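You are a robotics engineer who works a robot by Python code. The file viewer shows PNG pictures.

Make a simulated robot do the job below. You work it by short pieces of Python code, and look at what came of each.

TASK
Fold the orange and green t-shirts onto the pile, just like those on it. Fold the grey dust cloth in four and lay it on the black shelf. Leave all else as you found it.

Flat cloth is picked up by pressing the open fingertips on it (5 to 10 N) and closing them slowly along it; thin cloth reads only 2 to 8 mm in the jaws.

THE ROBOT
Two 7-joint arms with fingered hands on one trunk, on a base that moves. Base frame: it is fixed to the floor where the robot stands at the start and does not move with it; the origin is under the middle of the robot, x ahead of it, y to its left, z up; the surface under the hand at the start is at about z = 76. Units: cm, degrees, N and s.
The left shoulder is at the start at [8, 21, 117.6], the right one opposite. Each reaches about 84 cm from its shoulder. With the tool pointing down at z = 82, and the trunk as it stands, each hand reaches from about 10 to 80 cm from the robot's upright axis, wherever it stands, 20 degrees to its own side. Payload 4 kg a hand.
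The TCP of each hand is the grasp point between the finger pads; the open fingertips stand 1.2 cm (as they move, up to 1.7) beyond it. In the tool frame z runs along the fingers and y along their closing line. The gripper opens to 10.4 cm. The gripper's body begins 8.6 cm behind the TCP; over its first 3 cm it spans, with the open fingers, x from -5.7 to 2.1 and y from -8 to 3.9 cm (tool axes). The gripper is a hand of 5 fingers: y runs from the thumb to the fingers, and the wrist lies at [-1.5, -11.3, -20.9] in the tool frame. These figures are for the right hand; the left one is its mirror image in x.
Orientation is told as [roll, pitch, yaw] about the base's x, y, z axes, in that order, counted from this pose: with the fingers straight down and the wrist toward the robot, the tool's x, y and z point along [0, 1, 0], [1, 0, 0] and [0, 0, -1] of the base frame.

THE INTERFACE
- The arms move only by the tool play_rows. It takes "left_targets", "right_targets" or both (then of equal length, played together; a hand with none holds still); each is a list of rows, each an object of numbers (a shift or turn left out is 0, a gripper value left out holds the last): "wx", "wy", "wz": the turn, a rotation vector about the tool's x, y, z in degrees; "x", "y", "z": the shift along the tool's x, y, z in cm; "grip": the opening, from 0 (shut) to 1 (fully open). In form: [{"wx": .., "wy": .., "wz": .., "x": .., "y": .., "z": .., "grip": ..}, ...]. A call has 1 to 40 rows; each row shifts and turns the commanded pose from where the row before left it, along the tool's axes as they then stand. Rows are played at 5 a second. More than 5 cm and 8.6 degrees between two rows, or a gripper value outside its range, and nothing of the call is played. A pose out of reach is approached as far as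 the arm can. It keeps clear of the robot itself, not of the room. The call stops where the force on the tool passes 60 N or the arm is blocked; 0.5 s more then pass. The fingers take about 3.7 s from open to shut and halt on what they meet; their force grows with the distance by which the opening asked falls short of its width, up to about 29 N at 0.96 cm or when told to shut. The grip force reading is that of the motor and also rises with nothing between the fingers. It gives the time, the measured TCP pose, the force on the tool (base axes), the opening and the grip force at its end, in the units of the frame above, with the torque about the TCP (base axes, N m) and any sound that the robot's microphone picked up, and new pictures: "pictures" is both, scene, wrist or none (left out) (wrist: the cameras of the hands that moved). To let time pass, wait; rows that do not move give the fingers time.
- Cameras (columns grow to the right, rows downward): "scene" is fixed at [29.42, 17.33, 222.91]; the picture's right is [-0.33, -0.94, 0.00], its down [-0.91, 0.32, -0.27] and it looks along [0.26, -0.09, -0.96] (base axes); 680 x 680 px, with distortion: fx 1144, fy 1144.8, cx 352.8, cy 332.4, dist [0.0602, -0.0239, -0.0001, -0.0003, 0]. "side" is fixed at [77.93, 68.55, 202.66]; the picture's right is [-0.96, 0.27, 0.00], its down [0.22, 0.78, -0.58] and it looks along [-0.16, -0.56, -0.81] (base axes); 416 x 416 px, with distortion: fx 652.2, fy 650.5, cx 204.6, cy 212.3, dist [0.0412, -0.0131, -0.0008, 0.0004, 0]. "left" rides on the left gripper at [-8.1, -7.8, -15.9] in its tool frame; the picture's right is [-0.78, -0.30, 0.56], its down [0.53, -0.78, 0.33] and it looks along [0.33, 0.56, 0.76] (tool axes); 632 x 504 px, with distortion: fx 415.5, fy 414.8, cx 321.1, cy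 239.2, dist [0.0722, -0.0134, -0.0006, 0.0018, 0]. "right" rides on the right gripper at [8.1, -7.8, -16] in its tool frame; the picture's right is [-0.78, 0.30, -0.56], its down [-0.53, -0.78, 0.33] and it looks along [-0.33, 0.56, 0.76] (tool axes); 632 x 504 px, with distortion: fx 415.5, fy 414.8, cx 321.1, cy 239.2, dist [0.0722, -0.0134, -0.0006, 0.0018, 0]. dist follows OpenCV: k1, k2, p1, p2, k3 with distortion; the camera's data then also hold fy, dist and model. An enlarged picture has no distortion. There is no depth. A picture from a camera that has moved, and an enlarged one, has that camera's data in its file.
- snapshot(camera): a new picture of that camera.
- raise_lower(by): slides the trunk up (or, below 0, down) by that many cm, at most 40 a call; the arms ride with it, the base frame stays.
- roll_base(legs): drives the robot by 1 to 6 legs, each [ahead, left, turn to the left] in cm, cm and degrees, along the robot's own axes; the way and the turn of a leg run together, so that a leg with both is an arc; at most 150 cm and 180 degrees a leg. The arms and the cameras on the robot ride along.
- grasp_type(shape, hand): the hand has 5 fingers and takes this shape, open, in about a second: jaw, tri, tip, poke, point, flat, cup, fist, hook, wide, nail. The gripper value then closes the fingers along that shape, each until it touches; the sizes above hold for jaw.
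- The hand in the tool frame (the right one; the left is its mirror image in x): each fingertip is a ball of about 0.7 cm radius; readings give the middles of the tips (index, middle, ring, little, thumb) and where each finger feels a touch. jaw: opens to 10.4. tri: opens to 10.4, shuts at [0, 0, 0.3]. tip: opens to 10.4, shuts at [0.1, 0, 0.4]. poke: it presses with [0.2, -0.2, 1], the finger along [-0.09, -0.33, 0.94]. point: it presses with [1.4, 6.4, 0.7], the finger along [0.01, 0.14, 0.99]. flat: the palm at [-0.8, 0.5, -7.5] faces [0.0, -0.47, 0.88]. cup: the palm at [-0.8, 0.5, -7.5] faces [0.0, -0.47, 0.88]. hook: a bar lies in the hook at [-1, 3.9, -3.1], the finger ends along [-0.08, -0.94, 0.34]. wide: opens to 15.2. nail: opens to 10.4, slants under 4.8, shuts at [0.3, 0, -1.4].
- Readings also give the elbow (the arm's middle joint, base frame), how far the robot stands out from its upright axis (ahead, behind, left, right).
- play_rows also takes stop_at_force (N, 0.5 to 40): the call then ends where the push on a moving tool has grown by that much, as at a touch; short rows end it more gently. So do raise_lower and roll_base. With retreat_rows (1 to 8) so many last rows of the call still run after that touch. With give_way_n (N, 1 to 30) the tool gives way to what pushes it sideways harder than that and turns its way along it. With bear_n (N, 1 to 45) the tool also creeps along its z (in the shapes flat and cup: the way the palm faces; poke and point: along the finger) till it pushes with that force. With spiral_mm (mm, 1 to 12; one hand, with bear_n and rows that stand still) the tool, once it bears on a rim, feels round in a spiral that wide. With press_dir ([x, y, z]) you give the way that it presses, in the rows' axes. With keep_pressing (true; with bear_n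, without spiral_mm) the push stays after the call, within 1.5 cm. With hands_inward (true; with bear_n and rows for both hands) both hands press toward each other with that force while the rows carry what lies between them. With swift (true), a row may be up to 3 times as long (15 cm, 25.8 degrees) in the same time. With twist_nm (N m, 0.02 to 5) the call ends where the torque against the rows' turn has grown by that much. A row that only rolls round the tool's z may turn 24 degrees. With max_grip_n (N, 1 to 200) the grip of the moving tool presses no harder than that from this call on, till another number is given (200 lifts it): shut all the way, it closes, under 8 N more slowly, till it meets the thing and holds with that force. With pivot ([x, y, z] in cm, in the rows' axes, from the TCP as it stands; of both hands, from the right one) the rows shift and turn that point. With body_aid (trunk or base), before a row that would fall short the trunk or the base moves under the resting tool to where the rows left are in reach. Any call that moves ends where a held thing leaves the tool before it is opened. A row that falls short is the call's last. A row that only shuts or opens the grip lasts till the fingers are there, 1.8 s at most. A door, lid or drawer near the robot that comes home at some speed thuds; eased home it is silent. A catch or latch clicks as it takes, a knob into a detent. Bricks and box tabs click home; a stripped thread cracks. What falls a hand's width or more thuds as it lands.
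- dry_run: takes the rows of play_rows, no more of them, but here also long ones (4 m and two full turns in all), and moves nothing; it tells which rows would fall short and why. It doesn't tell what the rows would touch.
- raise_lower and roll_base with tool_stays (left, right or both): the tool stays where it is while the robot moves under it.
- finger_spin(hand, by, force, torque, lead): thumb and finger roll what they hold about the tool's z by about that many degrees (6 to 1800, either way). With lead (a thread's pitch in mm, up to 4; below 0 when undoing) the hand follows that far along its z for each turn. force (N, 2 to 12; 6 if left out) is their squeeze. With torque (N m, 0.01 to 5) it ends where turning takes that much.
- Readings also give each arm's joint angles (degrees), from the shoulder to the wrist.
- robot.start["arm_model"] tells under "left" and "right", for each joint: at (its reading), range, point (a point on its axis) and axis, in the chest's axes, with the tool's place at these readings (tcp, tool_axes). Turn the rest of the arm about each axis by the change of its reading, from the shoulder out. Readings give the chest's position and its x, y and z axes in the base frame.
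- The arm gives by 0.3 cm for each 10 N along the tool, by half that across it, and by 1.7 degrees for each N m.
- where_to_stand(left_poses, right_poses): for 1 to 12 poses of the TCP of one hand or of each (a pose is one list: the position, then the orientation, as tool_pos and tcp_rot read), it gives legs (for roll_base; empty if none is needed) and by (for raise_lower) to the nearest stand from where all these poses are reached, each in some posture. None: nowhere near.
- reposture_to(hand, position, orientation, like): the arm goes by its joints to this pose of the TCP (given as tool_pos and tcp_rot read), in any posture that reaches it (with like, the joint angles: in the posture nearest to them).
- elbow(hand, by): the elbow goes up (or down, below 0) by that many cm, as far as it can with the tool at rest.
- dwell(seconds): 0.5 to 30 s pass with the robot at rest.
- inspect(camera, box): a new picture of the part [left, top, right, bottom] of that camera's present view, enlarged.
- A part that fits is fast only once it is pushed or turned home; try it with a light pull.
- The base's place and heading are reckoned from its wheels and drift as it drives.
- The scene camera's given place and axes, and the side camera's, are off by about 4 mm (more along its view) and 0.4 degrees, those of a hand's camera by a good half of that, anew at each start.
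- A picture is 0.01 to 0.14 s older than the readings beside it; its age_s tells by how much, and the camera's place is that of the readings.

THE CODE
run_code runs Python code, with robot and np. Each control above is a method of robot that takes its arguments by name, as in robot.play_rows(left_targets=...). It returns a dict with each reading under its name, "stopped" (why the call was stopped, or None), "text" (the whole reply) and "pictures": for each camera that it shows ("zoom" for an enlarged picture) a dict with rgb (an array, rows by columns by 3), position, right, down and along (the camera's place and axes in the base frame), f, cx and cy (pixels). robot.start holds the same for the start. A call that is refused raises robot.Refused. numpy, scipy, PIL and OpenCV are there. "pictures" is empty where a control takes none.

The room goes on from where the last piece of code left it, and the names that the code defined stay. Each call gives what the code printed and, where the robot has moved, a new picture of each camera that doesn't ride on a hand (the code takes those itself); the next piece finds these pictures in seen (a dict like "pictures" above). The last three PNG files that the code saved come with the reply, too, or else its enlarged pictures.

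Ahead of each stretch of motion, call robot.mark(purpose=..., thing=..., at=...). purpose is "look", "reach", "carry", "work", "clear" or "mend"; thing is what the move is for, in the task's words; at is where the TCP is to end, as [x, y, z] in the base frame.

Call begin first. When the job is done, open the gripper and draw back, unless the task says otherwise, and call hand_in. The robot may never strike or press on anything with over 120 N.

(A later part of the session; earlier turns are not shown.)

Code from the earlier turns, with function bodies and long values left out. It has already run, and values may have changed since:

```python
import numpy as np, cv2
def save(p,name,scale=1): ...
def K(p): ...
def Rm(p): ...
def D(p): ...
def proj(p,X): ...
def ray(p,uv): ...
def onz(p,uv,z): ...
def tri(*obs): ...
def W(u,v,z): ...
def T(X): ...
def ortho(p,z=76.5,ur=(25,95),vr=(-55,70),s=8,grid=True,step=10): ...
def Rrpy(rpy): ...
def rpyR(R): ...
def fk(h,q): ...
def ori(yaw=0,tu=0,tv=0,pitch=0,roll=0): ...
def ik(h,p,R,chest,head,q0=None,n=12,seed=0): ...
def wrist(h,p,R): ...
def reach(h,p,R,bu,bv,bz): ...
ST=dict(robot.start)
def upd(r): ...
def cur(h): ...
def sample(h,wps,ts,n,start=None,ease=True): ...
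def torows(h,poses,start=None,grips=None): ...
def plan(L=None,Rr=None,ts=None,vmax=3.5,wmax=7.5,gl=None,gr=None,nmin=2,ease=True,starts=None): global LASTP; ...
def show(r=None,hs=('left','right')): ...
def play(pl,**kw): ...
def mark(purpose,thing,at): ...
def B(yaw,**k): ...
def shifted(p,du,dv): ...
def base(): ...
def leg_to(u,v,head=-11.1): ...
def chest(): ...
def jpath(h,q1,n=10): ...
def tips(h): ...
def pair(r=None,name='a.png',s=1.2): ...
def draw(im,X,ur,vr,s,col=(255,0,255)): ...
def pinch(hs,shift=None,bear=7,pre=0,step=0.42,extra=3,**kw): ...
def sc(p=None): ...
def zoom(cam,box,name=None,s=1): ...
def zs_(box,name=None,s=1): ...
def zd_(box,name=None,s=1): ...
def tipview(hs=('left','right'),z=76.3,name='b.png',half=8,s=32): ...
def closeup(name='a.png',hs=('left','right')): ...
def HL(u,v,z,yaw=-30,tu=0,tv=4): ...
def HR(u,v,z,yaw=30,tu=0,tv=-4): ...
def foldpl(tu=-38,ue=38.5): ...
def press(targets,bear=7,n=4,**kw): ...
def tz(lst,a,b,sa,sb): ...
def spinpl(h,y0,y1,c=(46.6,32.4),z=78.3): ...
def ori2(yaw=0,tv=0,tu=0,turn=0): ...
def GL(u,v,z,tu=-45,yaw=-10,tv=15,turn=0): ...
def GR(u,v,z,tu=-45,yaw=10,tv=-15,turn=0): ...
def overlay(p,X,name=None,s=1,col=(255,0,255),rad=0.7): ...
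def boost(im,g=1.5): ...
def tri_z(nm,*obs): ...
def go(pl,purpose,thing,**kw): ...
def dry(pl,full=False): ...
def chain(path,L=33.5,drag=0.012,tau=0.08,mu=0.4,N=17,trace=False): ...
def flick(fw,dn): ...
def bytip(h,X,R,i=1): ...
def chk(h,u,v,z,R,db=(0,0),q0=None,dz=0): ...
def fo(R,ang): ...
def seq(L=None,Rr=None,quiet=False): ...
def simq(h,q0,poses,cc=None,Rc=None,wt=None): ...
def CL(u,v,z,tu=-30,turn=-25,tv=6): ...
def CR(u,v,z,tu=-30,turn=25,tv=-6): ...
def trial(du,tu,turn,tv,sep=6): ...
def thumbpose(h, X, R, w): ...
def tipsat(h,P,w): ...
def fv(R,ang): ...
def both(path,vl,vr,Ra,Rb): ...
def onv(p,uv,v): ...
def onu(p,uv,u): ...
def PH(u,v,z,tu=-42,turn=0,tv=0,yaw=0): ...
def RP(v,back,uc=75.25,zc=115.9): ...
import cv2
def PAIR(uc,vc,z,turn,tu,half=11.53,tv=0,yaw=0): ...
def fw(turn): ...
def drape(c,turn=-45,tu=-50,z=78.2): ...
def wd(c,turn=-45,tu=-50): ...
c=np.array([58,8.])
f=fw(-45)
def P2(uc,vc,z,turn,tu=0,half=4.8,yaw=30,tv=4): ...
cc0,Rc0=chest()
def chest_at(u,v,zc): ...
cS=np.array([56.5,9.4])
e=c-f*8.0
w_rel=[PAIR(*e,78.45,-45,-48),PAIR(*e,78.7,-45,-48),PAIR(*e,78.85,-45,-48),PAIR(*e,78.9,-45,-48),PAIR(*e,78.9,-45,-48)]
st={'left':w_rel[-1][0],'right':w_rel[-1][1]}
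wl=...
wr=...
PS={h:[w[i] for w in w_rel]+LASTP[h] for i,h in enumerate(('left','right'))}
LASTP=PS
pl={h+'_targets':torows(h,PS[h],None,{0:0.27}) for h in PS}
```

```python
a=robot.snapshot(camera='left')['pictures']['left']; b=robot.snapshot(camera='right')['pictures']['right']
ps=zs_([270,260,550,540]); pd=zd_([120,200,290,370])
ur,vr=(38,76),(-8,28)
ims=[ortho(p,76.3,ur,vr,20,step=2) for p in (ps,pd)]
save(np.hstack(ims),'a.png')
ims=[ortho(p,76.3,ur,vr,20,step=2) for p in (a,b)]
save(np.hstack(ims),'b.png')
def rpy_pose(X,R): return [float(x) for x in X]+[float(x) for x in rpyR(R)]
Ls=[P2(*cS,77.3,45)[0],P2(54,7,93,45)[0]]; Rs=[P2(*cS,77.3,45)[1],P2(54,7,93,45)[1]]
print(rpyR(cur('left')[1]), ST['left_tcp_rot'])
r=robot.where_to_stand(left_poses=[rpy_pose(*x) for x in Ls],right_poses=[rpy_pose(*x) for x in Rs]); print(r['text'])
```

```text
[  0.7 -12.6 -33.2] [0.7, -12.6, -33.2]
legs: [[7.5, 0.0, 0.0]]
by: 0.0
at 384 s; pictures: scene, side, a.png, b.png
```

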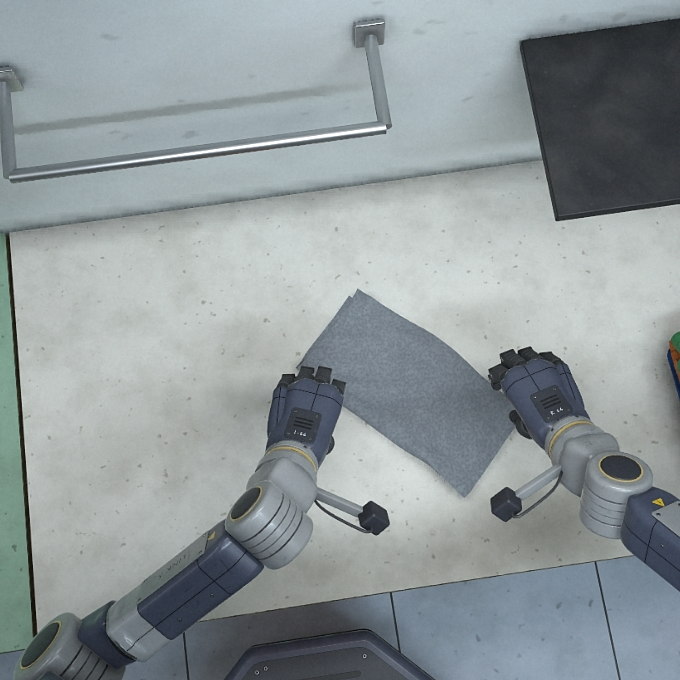

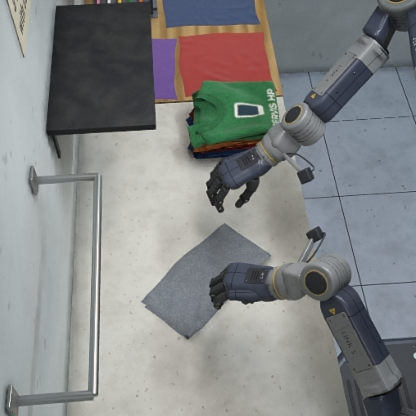

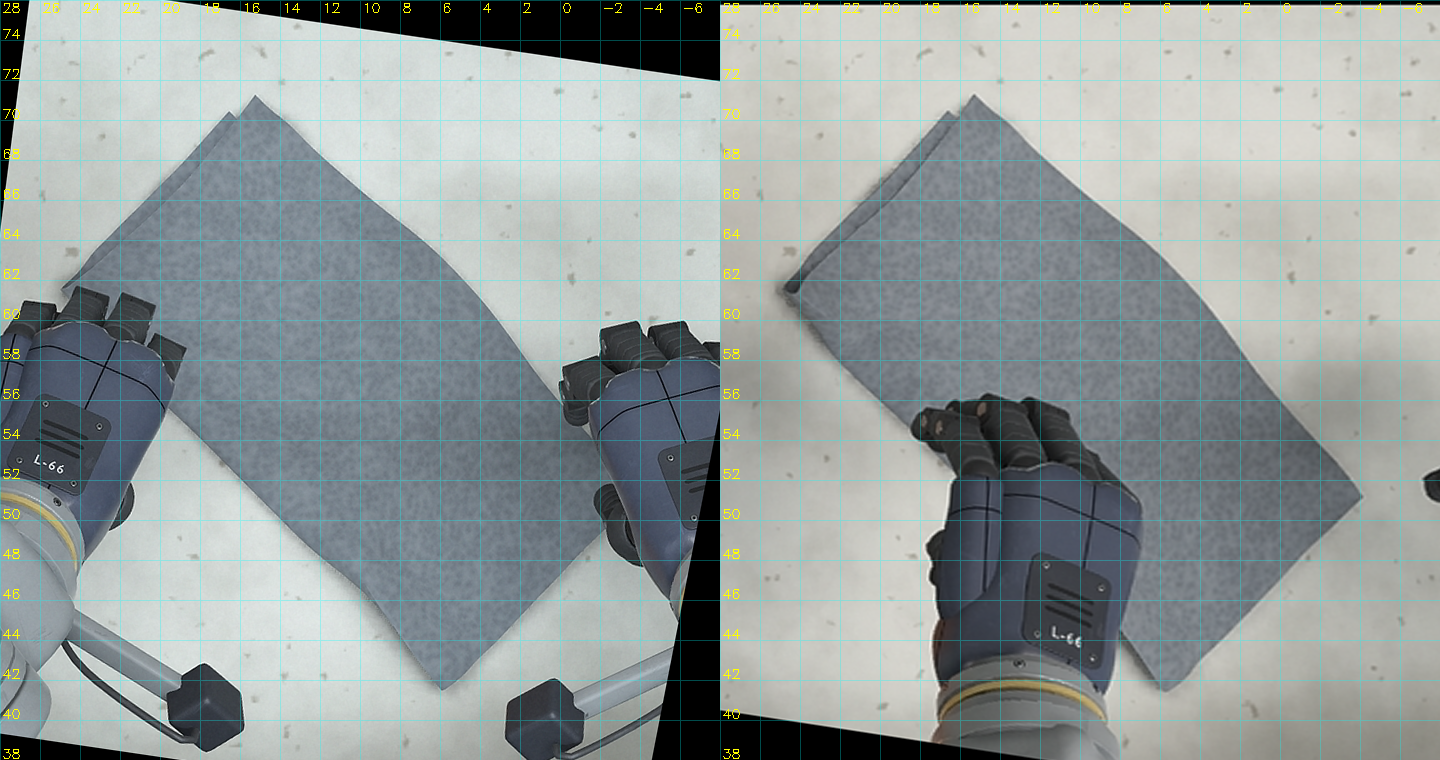

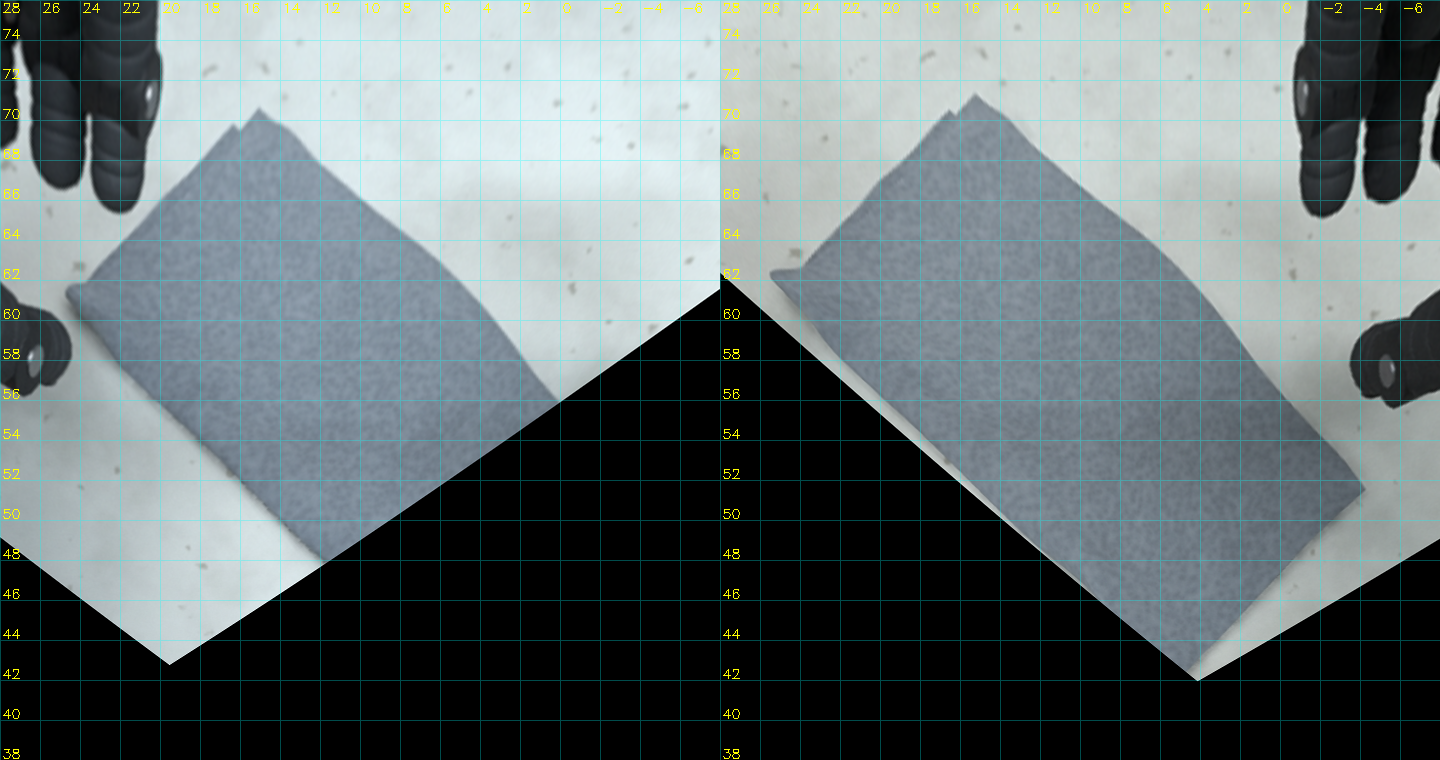

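```python
cc0,Rc0=chest(); cS=np.array([56.3,10.5])
for (bu,bv,zc) in [(8,-10,117.6),(8,-14,117.6)]:
    print('stand',bu,bv,zc)
    for hi,h in enumerate(('left','right')):
        q=np.array(ST[h+'_joint angles']); pre=cur(h); out=[]
        for k in np.linspace(0,1,6)[1:]:
            q,P=simq(h,q,[pre],cc=chest_at(3.4+(bu-3.4)*k,29+(bv-29)*k,117.6+(zc-117.6)*k),Rc=Rc0); out.append(('drv%.1f'%k,q,P))
        for nm,po in [('pinch',P2(*cS,77.3,45)),('lift',P2(55.5,9.5,90,42,-8)),('hang',P2(55,-2,98,10,-25))]:
            q,P=simq(h,q,[po[hi]],cc=chest_at(bu,bv,zc),Rc=Rc0); out.append((nm,q,P))
        for nm,po in [('start',P2(80,-18,124,0,-35)),('end',P2(70.5,-18,112.5,0,-48))]:
            q,P=simq(h,q,[po[hi]],cc=chest_at(bu,bv,zc+26),Rc=Rc0); out.append((nm,q,P))
        for nm,q,P in out: print('  ',h,nm,np.round(q),'elb',np.round(P[1]),'wr',np.round(P[2]),'d',round(float(np.linalg.norm(P[2]-P[0]))))
print(leg_to(8,-11))
```

```text
stand 8 -10 117.6
   left drv0.2 [ 22.  24. -59. 111.   4. -76.  23.] elb [22. 48. 90.] wr [ 38.  29. 107.] d 31
   left drv0.4 [ 40.  15. -58. 118.  12. -75.   3.] elb [17. 40. 88.] wr [ 38.  29. 107.] d 28
   left drv0.6 [ 54.  10. -52. 120.  24. -78. -16.] elb [15. 31. 88.] wr [ 38.  29. 107.] d 26
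   left drv0.8 [ 65.  11. -45. 118.  37. -83. -30.] elb [16. 23. 88.] wr [ 38.  29. 107.] d 27
   left drv1.0 [ 72.  17. -38. 111.  48. -87. -40.] elb [17. 18. 89.] wr [ 38.  29. 107.] d 31
   left pinch [ 61.  -5. -52. 108.  -5. -66.   6.] elb [13.  8. 88.] wr [41. 13. 98.] d 32
   left lift [ 55.   9. -58. 126.  -4. -87.  15.] elb [17. 15. 88.] wr [ 38.  11. 109.] d 24
   left hang [ 48.  20. -62. 131.  10. -79.   3.] elb [21. 19. 89.] wr [ 36.   8. 113.] d 21
   left start [  6.  58. -52.  65.  14. -39.  16.] elb [ 40.  15. 127.] wr [ 61.  -5. 135.] d 48
   left end [  6.  22. -44.  78. -38. -19.  34.] elb [ 26.  13. 115.] wr [ 49.  -5. 119.] d 44
   right drv0.2 [  70.   91. -118.  119.   22.  -34.   76.] elb [ 21. -29. 119.] wr [ 36.  -6. 107.] d 27
   right drv0.4 [  57.   83. -115.  122.   18.  -52.   81.] elb [ 28. -34. 115.] wr [ 36.  -6. 107.] d 25
   right drv0.6 [  40.   77. -111.  120.   17.  -68.   86.] elb [ 36. -36. 112.] wr [ 36.  -6. 107.] d 26
   right drv0.8 [  21.   73. -105.  114.   18.  -79.   90.] elb [ 42. -35. 109.] wr [ 36.  -6. 107.] d 29
   right drv1.0 [  4.  72. -99. 103.  20. -84.  92.] elb [ 45. -35. 108.] wr [ 36.  -6. 107.] d 34
   right pinch [ -7.  69. -97.  45. 105. -37. -35.] elb [ 44. -30. 107.] wr [59. -5. 98.] d 54
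   right lift [   6.   85. -102.   72.   96.  -32.  -10.] elb [ 46. -36. 115.] wr [ 56.  -8. 109.] d 46
   right hang [ 31.  82. -97. 116.  23. -56.  62.] elb [ 41. -48. 114.] wr [ 41. -18. 113.] d 28
   right start [  38.   85. -101.   74.   28.  -17.   50.] elb [ 39. -51. 142.] wr [ 61. -31. 135.] d 45
   right end [ 59.  36. -90.  87. -24. -10.  41.] elb [ 24. -47. 119.] wr [ 49. -31. 119.] d 41
stand 8 -14 117.6
   left drv0.2 [ 23.  24. -59. 112.   5. -76.  21.] elb [22. 47. 90.] wr [ 38.  29. 107.] d 30
   left drv0.4 [ 43.  14. -57. 118.  14. -75.  -1.] elb [16. 38. 88.] wr [ 38.  29. 107.] d 27
   left drv0.6 [ 58.  10. -50. 120.  28. -79. -20.] elb [15. 28. 88.] wr [ 38.  29. 107.] d 27
   left drv0.8 [ 68.  14. -42. 115.  42. -85. -34.] elb [16. 21. 88.] wr [ 38.  29. 107.] d 29
   left drv1.0 [ 74.  22. -36. 106.  53. -88. -44.] elb [17. 17. 89.] wr [ 38.  29. 107.] d 33
   left pinch [ 64.  -3. -48. 107.   2. -67.  -1.] elb [13.  5. 88.] wr [41. 13. 98.] d 32
   left lift [ 59.   9. -51. 125.   3. -85.   7.] elb [16. 11. 88.] wr [ 38.  11. 109.] d 24
   left hang [ 54.  17. -56. 132.  19. -78.  -8.] elb [19. 14. 89.] wr [ 36.   8. 113.] d 21
   left start [ 11.  55. -50.  69.  19. -39.   8.] elb [ 39.  13. 125.] wr [ 61.  -5. 135.] d 47
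   left end [ 14.  19. -44.  81. -21. -15.  15.] elb [ 24.  10. 115.] wr [ 49.  -5. 119.] d 43
   right drv0.2 [  69.   90. -118.  120.   21.  -36.   76.] elb [ 22. -29. 119.] wr [ 36.  -6. 107.] d 27
   right drv0.4 [  54.   82. -114.  122.   18.  -55.   82.] elb [ 30. -34. 114.] wr [ 36.  -6. 107.] d 26
   right drv0.6 [  34.   76. -109.  118.   18.  -71.   87.] elb [ 38. -36. 111.] wr [ 36.  -6. 107.] d 27
   right drv0.8 [  14.   73. -103.  109.   19.  -81.   91.] elb [ 43. -35. 109.] wr [ 36.  -6. 107.] d 31
   right drv1.0 [ -4.  72. -97.  96.  21. -85.  92.] elb [ 45. -35. 109.] wr [ 36.  -6. 107.] d 37
   right pinch [-15.  68. -90.  35. 103. -39. -36.] elb [ 43. -29. 106.] wr [59. -5. 98.] d 56
   right lift [ -1.  82. -96.  65.  91. -35.  -8.] elb [ 46. -36. 114.] wr [ 56.  -8. 109.] d 48
   right hang [ 22.  80. -95. 112.  22. -61.  63.] elb [ 43. -48. 113.] wr [ 41. -18. 113.] d 30
   right start [ 33.  83. -98.  74.  25. -22.  51.] elb [ 40. -53. 140.] wr [ 61. -31. 135.] d 46
   right end [ 51.  35. -88.  86. -34. -15.  50.] elb [ 25. -50. 119.] wr [ 49. -31. 119.] d 41
[4.3877979144734125, -40.038881436860855, -0.6999999999999993]
at 384 s; pictures: none, as the robot has not moved
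```

```python
mark('reach','grey dust cloth',cur('right')[0])
r=upd(robot.roll_base(legs=[leg_to(6.5,-10)],tool_stays='both')); show(r,['left','right'])
print(r['text'][:300]); print(T(base()[0]),base()[1])
pair(name='a.png')
```

```text
stopped: None t 392.5
left uvz [52.02 22.05 89.05] y [ 0.9  -0.37  0.22] z [ 0.21 -0.08 -0.98] F [1.1, -0.4, -0.8] w 2.75 gf 0.1 elb [16. 20. 89.] q [ 72.  20. -40. 110.  49. -86. -38.]
right uvz [50.81  0.03 89.03] y [0.94 0.24 0.22] z [ 0.21  0.06 -0.98] F [0.4, -1.0, 0.8] w 2.77 gf 0.0 elb [ 43. -35. 109.] q [  3.  73. -99. 101.  21. -82.  91.]
time_s: 392.5
left_tool_pos: [55.29, 11.62, 89.05]
left_tcp_rot: [0.5, -12.6, -33.5]
left_contact_force: [1.1, -0.4, -0.8]
left_torque: [0.09, 0.15, -0.11]
left_grip_width: 2.75
left_finger_force: 0.1
left_shape: jaw
left_fingertips: [[-0.61, 2.09, 0.37], [1.06, 2.15, 0.4], [2.75, 2.17, -0.03], [4.1
[ 6.15 -9.69  0.  ] -11.6
at 393 s; pictures: scene, side, a.png
```

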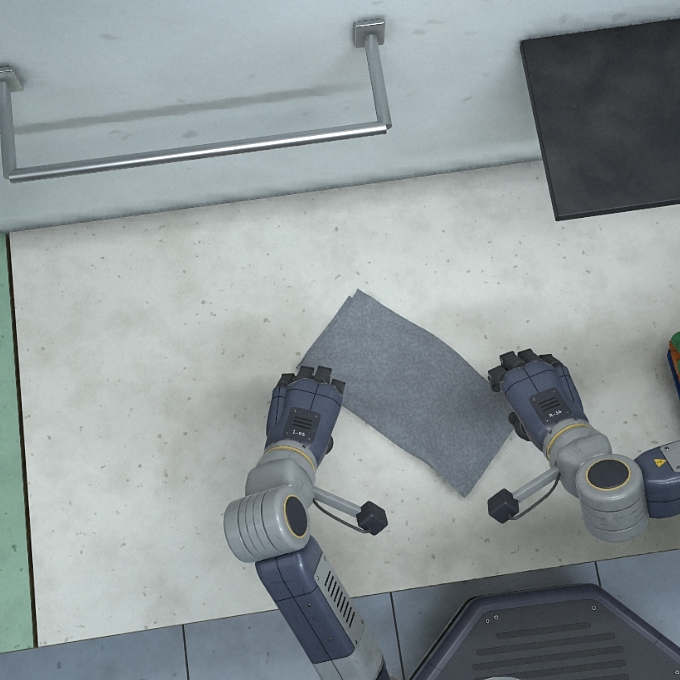

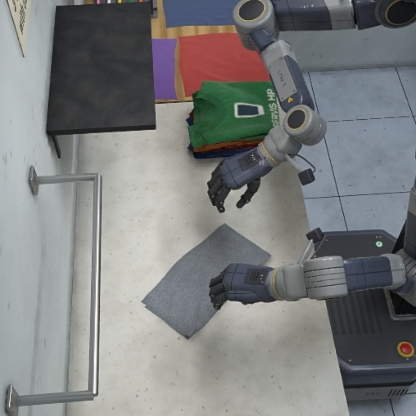

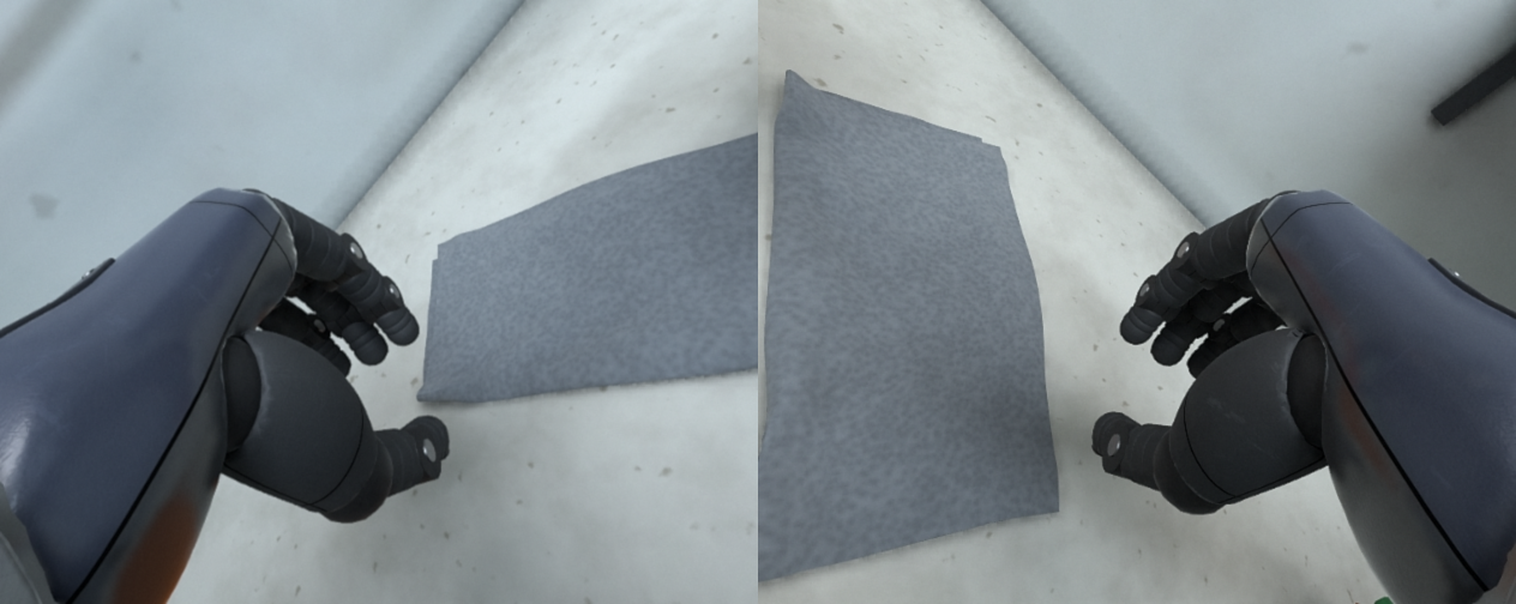

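```python
cS=np.array([56.3,10.55])
for yaw,tv in [(30,4),(26,5),(22,6),(34,4)]:
    kw=dict(half=4.9,yaw=yaw,tv=tv)
    w=[P2(55,10.5,85,30,-5,half=7.5,yaw=yaw,tv=tv),P2(*cS,79,45,**kw),P2(*cS,77.3,45,**kw),P2(*cS,84,45,**kw),P2(56,10,90,43,-5,**kw),P2(57,4,95,20,-15,**kw),P2(58,-4,97,0,-25,**kw)]
    print(yaw,tv,seq([x[0] for x in w],[x[1] for x in w],quiet=True)[:300])
```

```text
30 4 every row is in reach
26 5 every row is in reach
22 6 every row is in reach
34 4 every row is in reach
at 393 s; pictures: scene, side
```

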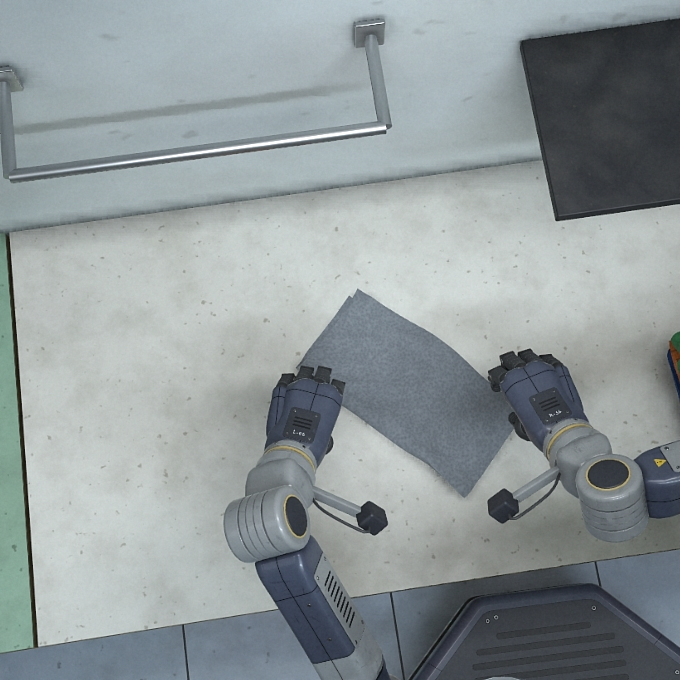

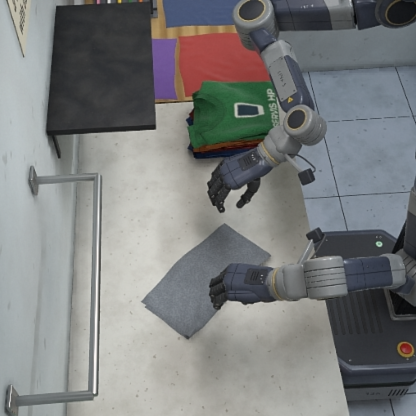

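```python
KW=dict(half=4.9,yaw=28,tv=5)
w=[P2(54.5,10.6,85.5,26,-5,half=7.8,yaw=25,tv=5),P2(*cS,80.5,44,0,half=5.0,yaw=28,tv=5),P2(*cS,78.6,45,**KW)]
pl=plan([x[0] for x in w],[x[1] for x in w],vmax=2.5,wmax=6.5,ts=[0.5,0.86,1])
def camsep(PS):
    return min(np.linalg.norm((a[0]+a[1]@np.array([-8.1,-7.8,-15.9]))-(b[0]+b[1]@np.array([8.1,-7.8,-16]))) for a,b in zip(PS['left'],PS['right']))
print(camsep(LASTP))
r=go(pl,'reach','grey dust cloth')
pair(name='a.png'); tipview(half=9,s=30)
```

```text
5.62771633573933
15 rows: every row is in reach
stopped: None t 396.6
left uvz [52.91 13.93 78.63] y [0.96 0.29 0.04] z [ 0.06 -0.06 -1.  ] F [-0.2, 0.7, -0.5] w 2.75 gf 0.1 elb [13. 11. 87.] q [ 56.   0. -51. 109.  -5. -70.  14.]
right uvz [59.75  6.93 78.59] y [0.29 0.95 0.04] z [-0.06  0.06 -1.  ] F [-0.6, 0.6, 0.4] w 2.77 gf 0.0 elb [ 42. -29. 106.] q [ -8.  69. -90.  42. 102. -41. -36.]
at 397 s; pictures: scene, side, a.png, b.png
```

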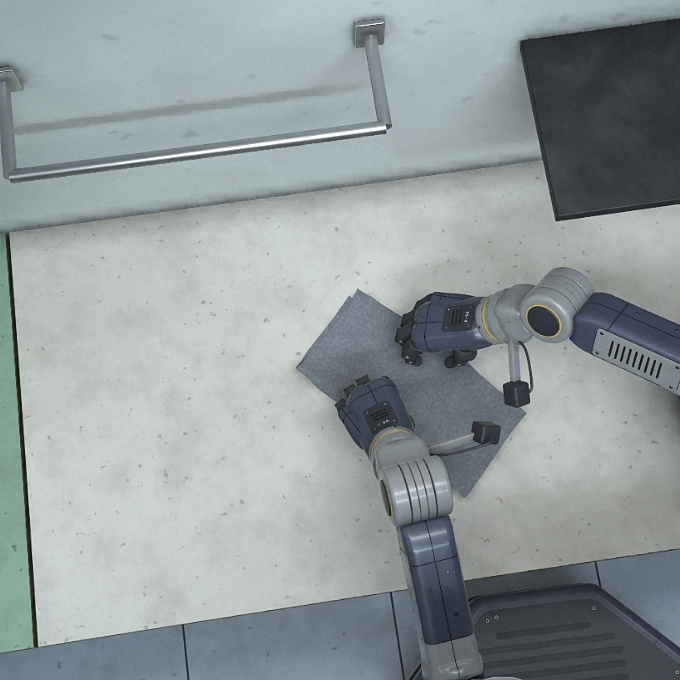

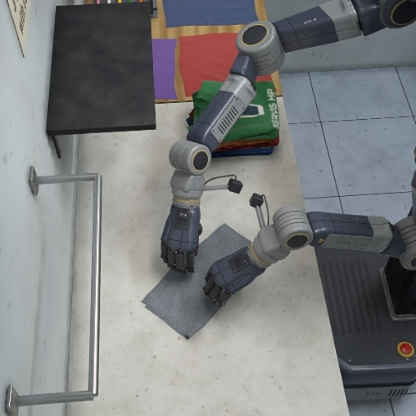

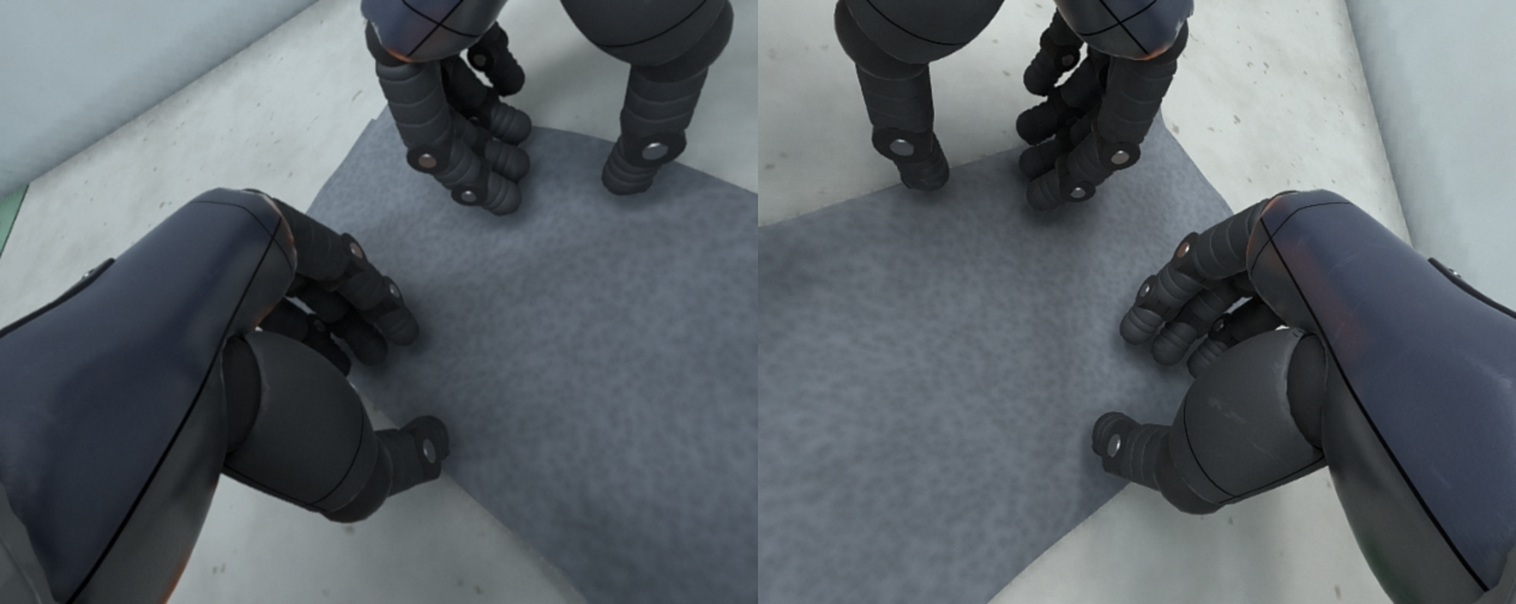

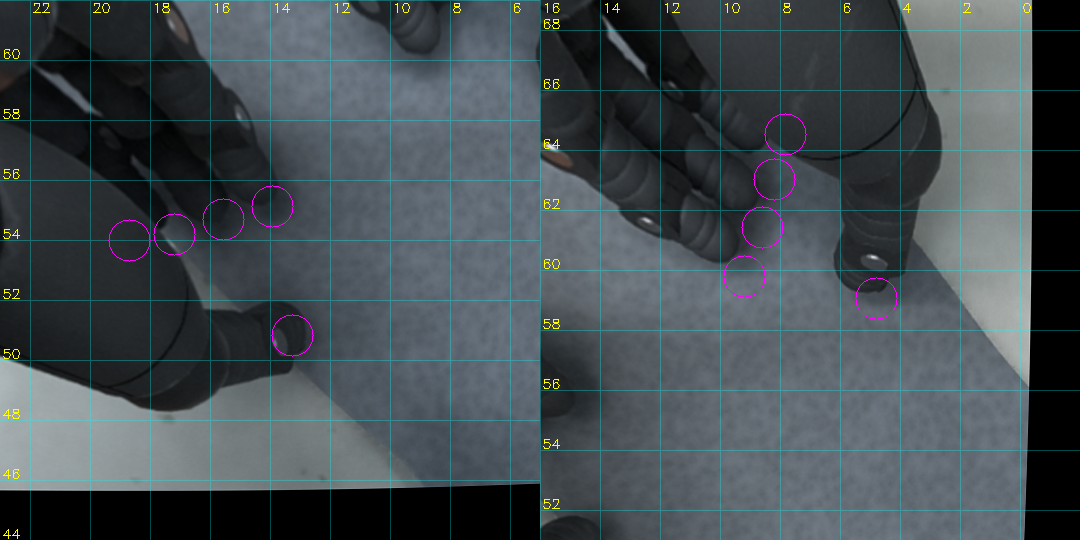

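```python
d=np.array([0.71,-0.70])
tl=W(*(np.array([52.85,13.97])+d*0.35),77.7); tr=W(*(np.array([59.78,7.06])-d*0.2),77.7)
mark('reach','grey dust cloth',tr)
r=press({'left':tl,'right':tr},bear=7,n=4)
closeup(name='a.png')
```

```text
stopped: None t 398.3
left uvz [53.03 13.62 77.4 ] y [0.96 0.29 0.04] z [ 0.06 -0.06 -1.  ] F [-0.7, 2.3, 8.1] w 2.66 gf 0.0 elb [12. 11. 87.] q [ 56.  -1. -51. 107.  -5. -67.  14.]
right uvz [59.67  7.22 77.47] y [0.29 0.96 0.04] z [-0.06  0.06 -1.  ] F [-1.3, -0.9, 6.3] w 2.92 gf 0.1 elb [ 42. -29. 106.] q [ -9.  67. -88.  39. 102. -41. -38.]
at 398 s; pictures: scene, side, a.png
```

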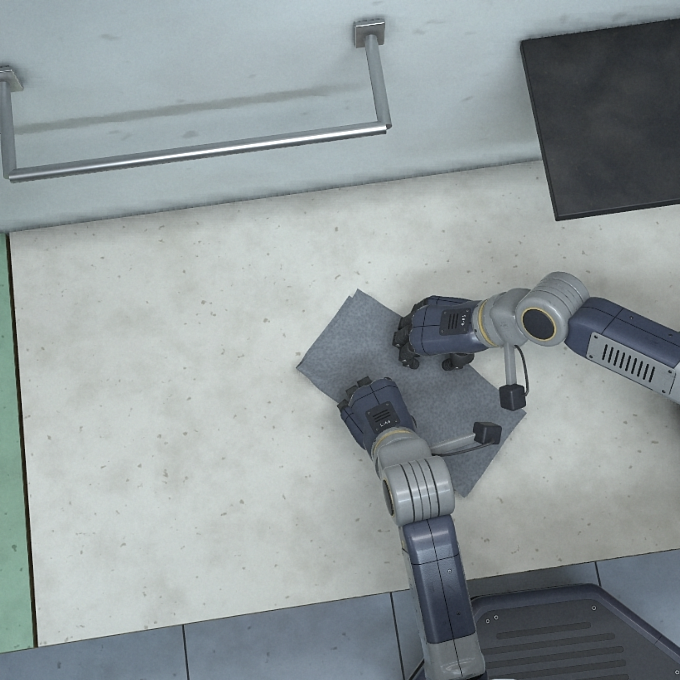

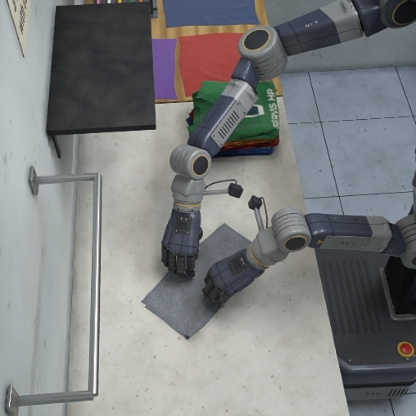

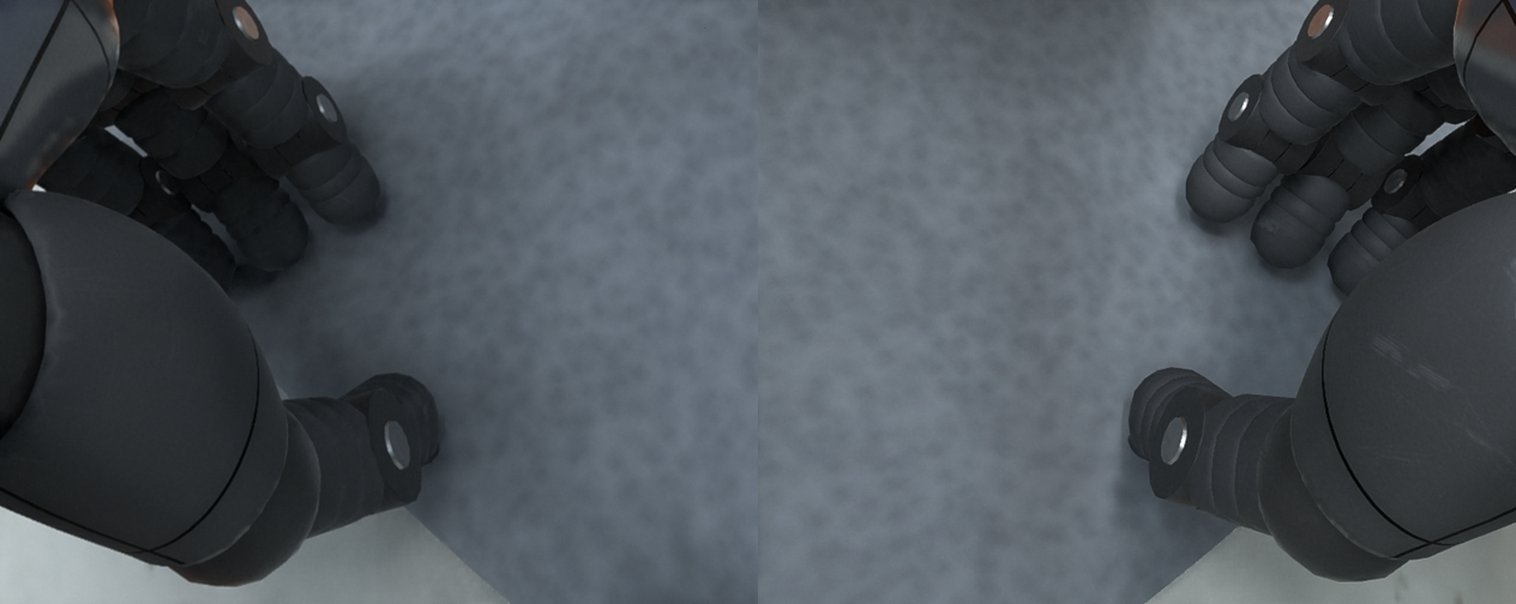

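```python
r=pinch(['left','right'],bear=7,max_grip_n=12)
pair(name='a.png'); closeup(name='b.png')
```

```text
stopped: None t 401.6
left uvz [53.21 13.58 77.08] y [0.96 0.29 0.05] z [ 0.07 -0.06 -1.  ] F [3.6, -1.3, 7.5] w 1.28 gf 11.9 elb [12. 10. 88.] q [ 56.  -2. -51. 106.  -6. -65.  14.]
right uvz [59.52  7.57 77.25] y [0.29 0.96 0.05] z [-0.05  0.07 -1.  ] F [-0.4, 2.4, 8.0] w 0.74 gf 11.9 elb [ 41. -29. 106.] q [-10.  67. -88.  39. 102. -40. -38.]
left [[-0.59, 0.91, 0.32], [0.89, 1.22, 0.19], [2.65, 0.84, -0.01], [4.2, 1.04, -1.18], [-0.07, -0.57, -0.07]] {}
right [[0.61, 0.88, 0.32], [-0.97, 0.92, 0.31], [-2.7, 0.64, 0.0], [-4.25, 0.78, -1.28], [0.09, -0.24, -0.04]] {}
at 402 s; pictures: scene, side, a.png, b.png
```

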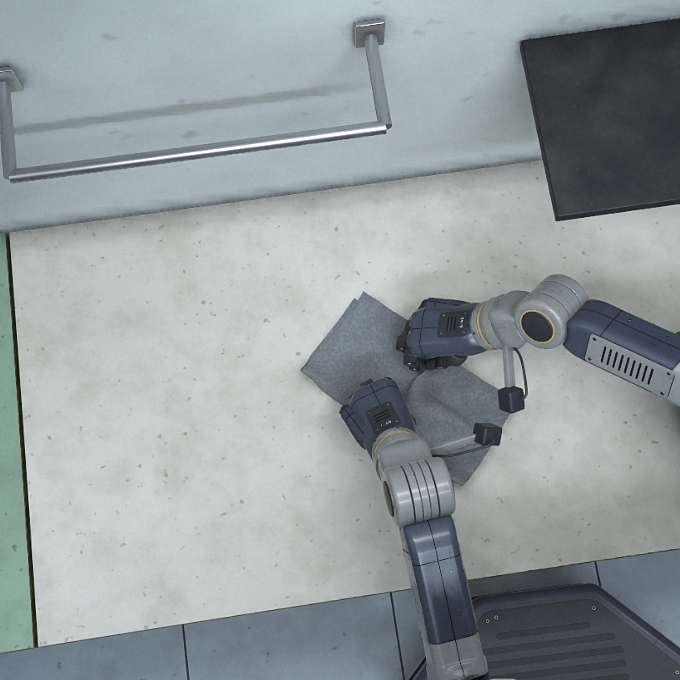

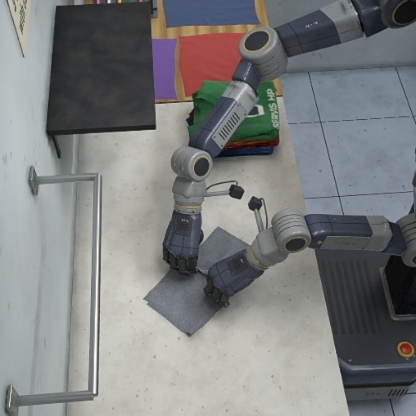

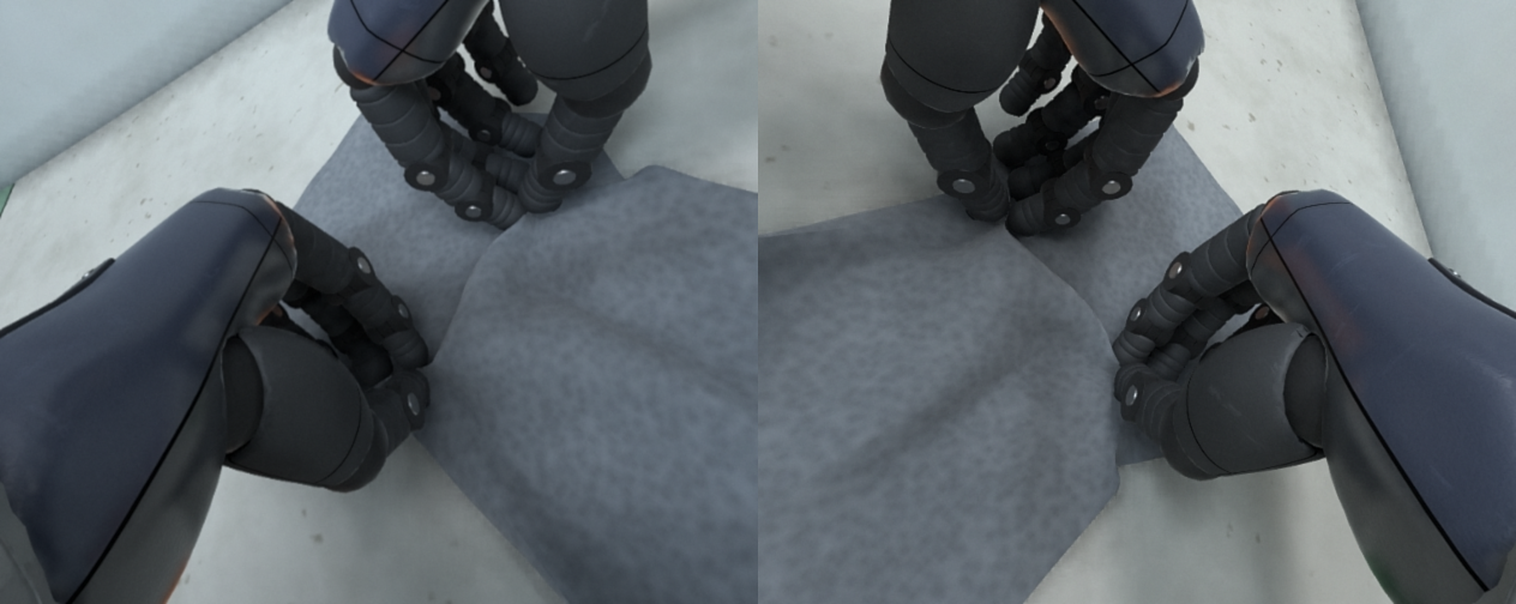

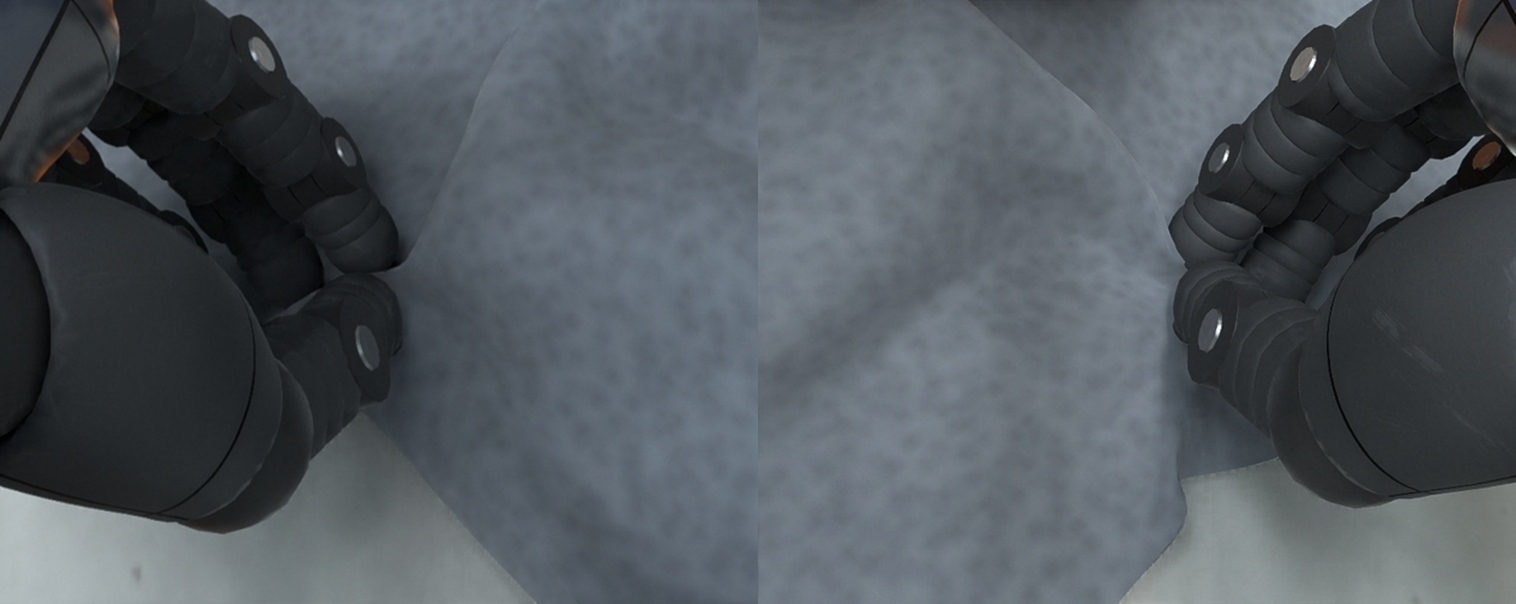

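```python
a=zoom('left',[370,100,560,240]); b=zoom('right',[110,110,300,250])
def bright(im,g=0.6): return (255*(im/255.)**g).astype(np.uint8)
save(np.hstack([bright(a['rgb']),bright(b['rgb'])]),'a.png',1.2)
a=zoom('left',[290,250,410,370]); b=zoom('right',[240,250,360,370])
save(np.hstack([bright(a['rgb']),bright(b['rgb'])]),'b.png',1.2)
a=zs_([340,290,520,470]); b=zd_([160,220,260,320])
save(np.hstack([bright(a['rgb'],0.8),bright(cv2.resize(b['rgb'],a['rgb'].shape[1::-1]),0.8)]),'c.png',1.1)
print(r['text'])
```

```text
time_s: 401.6
left_tool_pos: [54.83, 3.08, 77.08]
left_tcp_rot: [-4.3, -2.9, 5.8]
left_contact_force: [3.6, -1.3, 7.5]
left_mean force: [2.56, -1.0, 5.84]
left_torque: [0.03, 0.07, -0.21]
left_grip_width: 1.28
left_finger_force: 11.9
left_shape: jaw
left_fingertips: [[-0.59, 0.91, 0.32], [0.89, 1.22, 0.19], [2.65, 0.84, -0.01], [4.2, 1.04, -1.18], [-0.07, -0.57, -0.07]]
left_joint angles: [56.0, -1.5, -50.6, 106.2, -5.9, -65.4, 13.7]
left_elbow: [13.8, 7.9, 87.5]
right_tool_pos: [59.86, -4.03, 77.25]
right_tcp_rot: [4.2, -3.0, 62.0]
right_contact_force: [-0.4, 2.4, 8.0]
right_mean force: [-0.96, 1.77, 6.38]
right_torque: [0.08, -0.14, -0.07]
right_grip_width: 0.74
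right_finger_force: 11.9
right_shape: jaw
right_fingertips: [[0.61, 0.88, 0.32], [-0.97, 0.92, 0.31], [-2.7, 0.64, 0.0], [-4.25, 0.78, -1.28], [0.09, -0.24, -0.04]]
right_joint angles: [-9.6, 66.8, -88.1, 38.9, 102.0, -40.2, -38.4]
right_elbow: [35.2, -36.0, 105.6]
left joints allow a turn about the tool's z of: [220.0, -80.0]
right joints allow a turn about the tool's z of: [10.0, -20.0]
trunk travel left (down, up): [-55.0, 29.0]
robot x, y, heading: [4.18, -10.68, -11.6]
stands out: [60.0, 27.0, 31.0, 28.0]
chest position: [4.4, -10.71, 117.43]
chest axes: [[0.9788, -0.2047, -0.0013], [0.2047, 0.9788, -0.0004], [0.0013, 0.0001, 1.0]]
at 402 s; pictures: a.png, b.png, c.png
```

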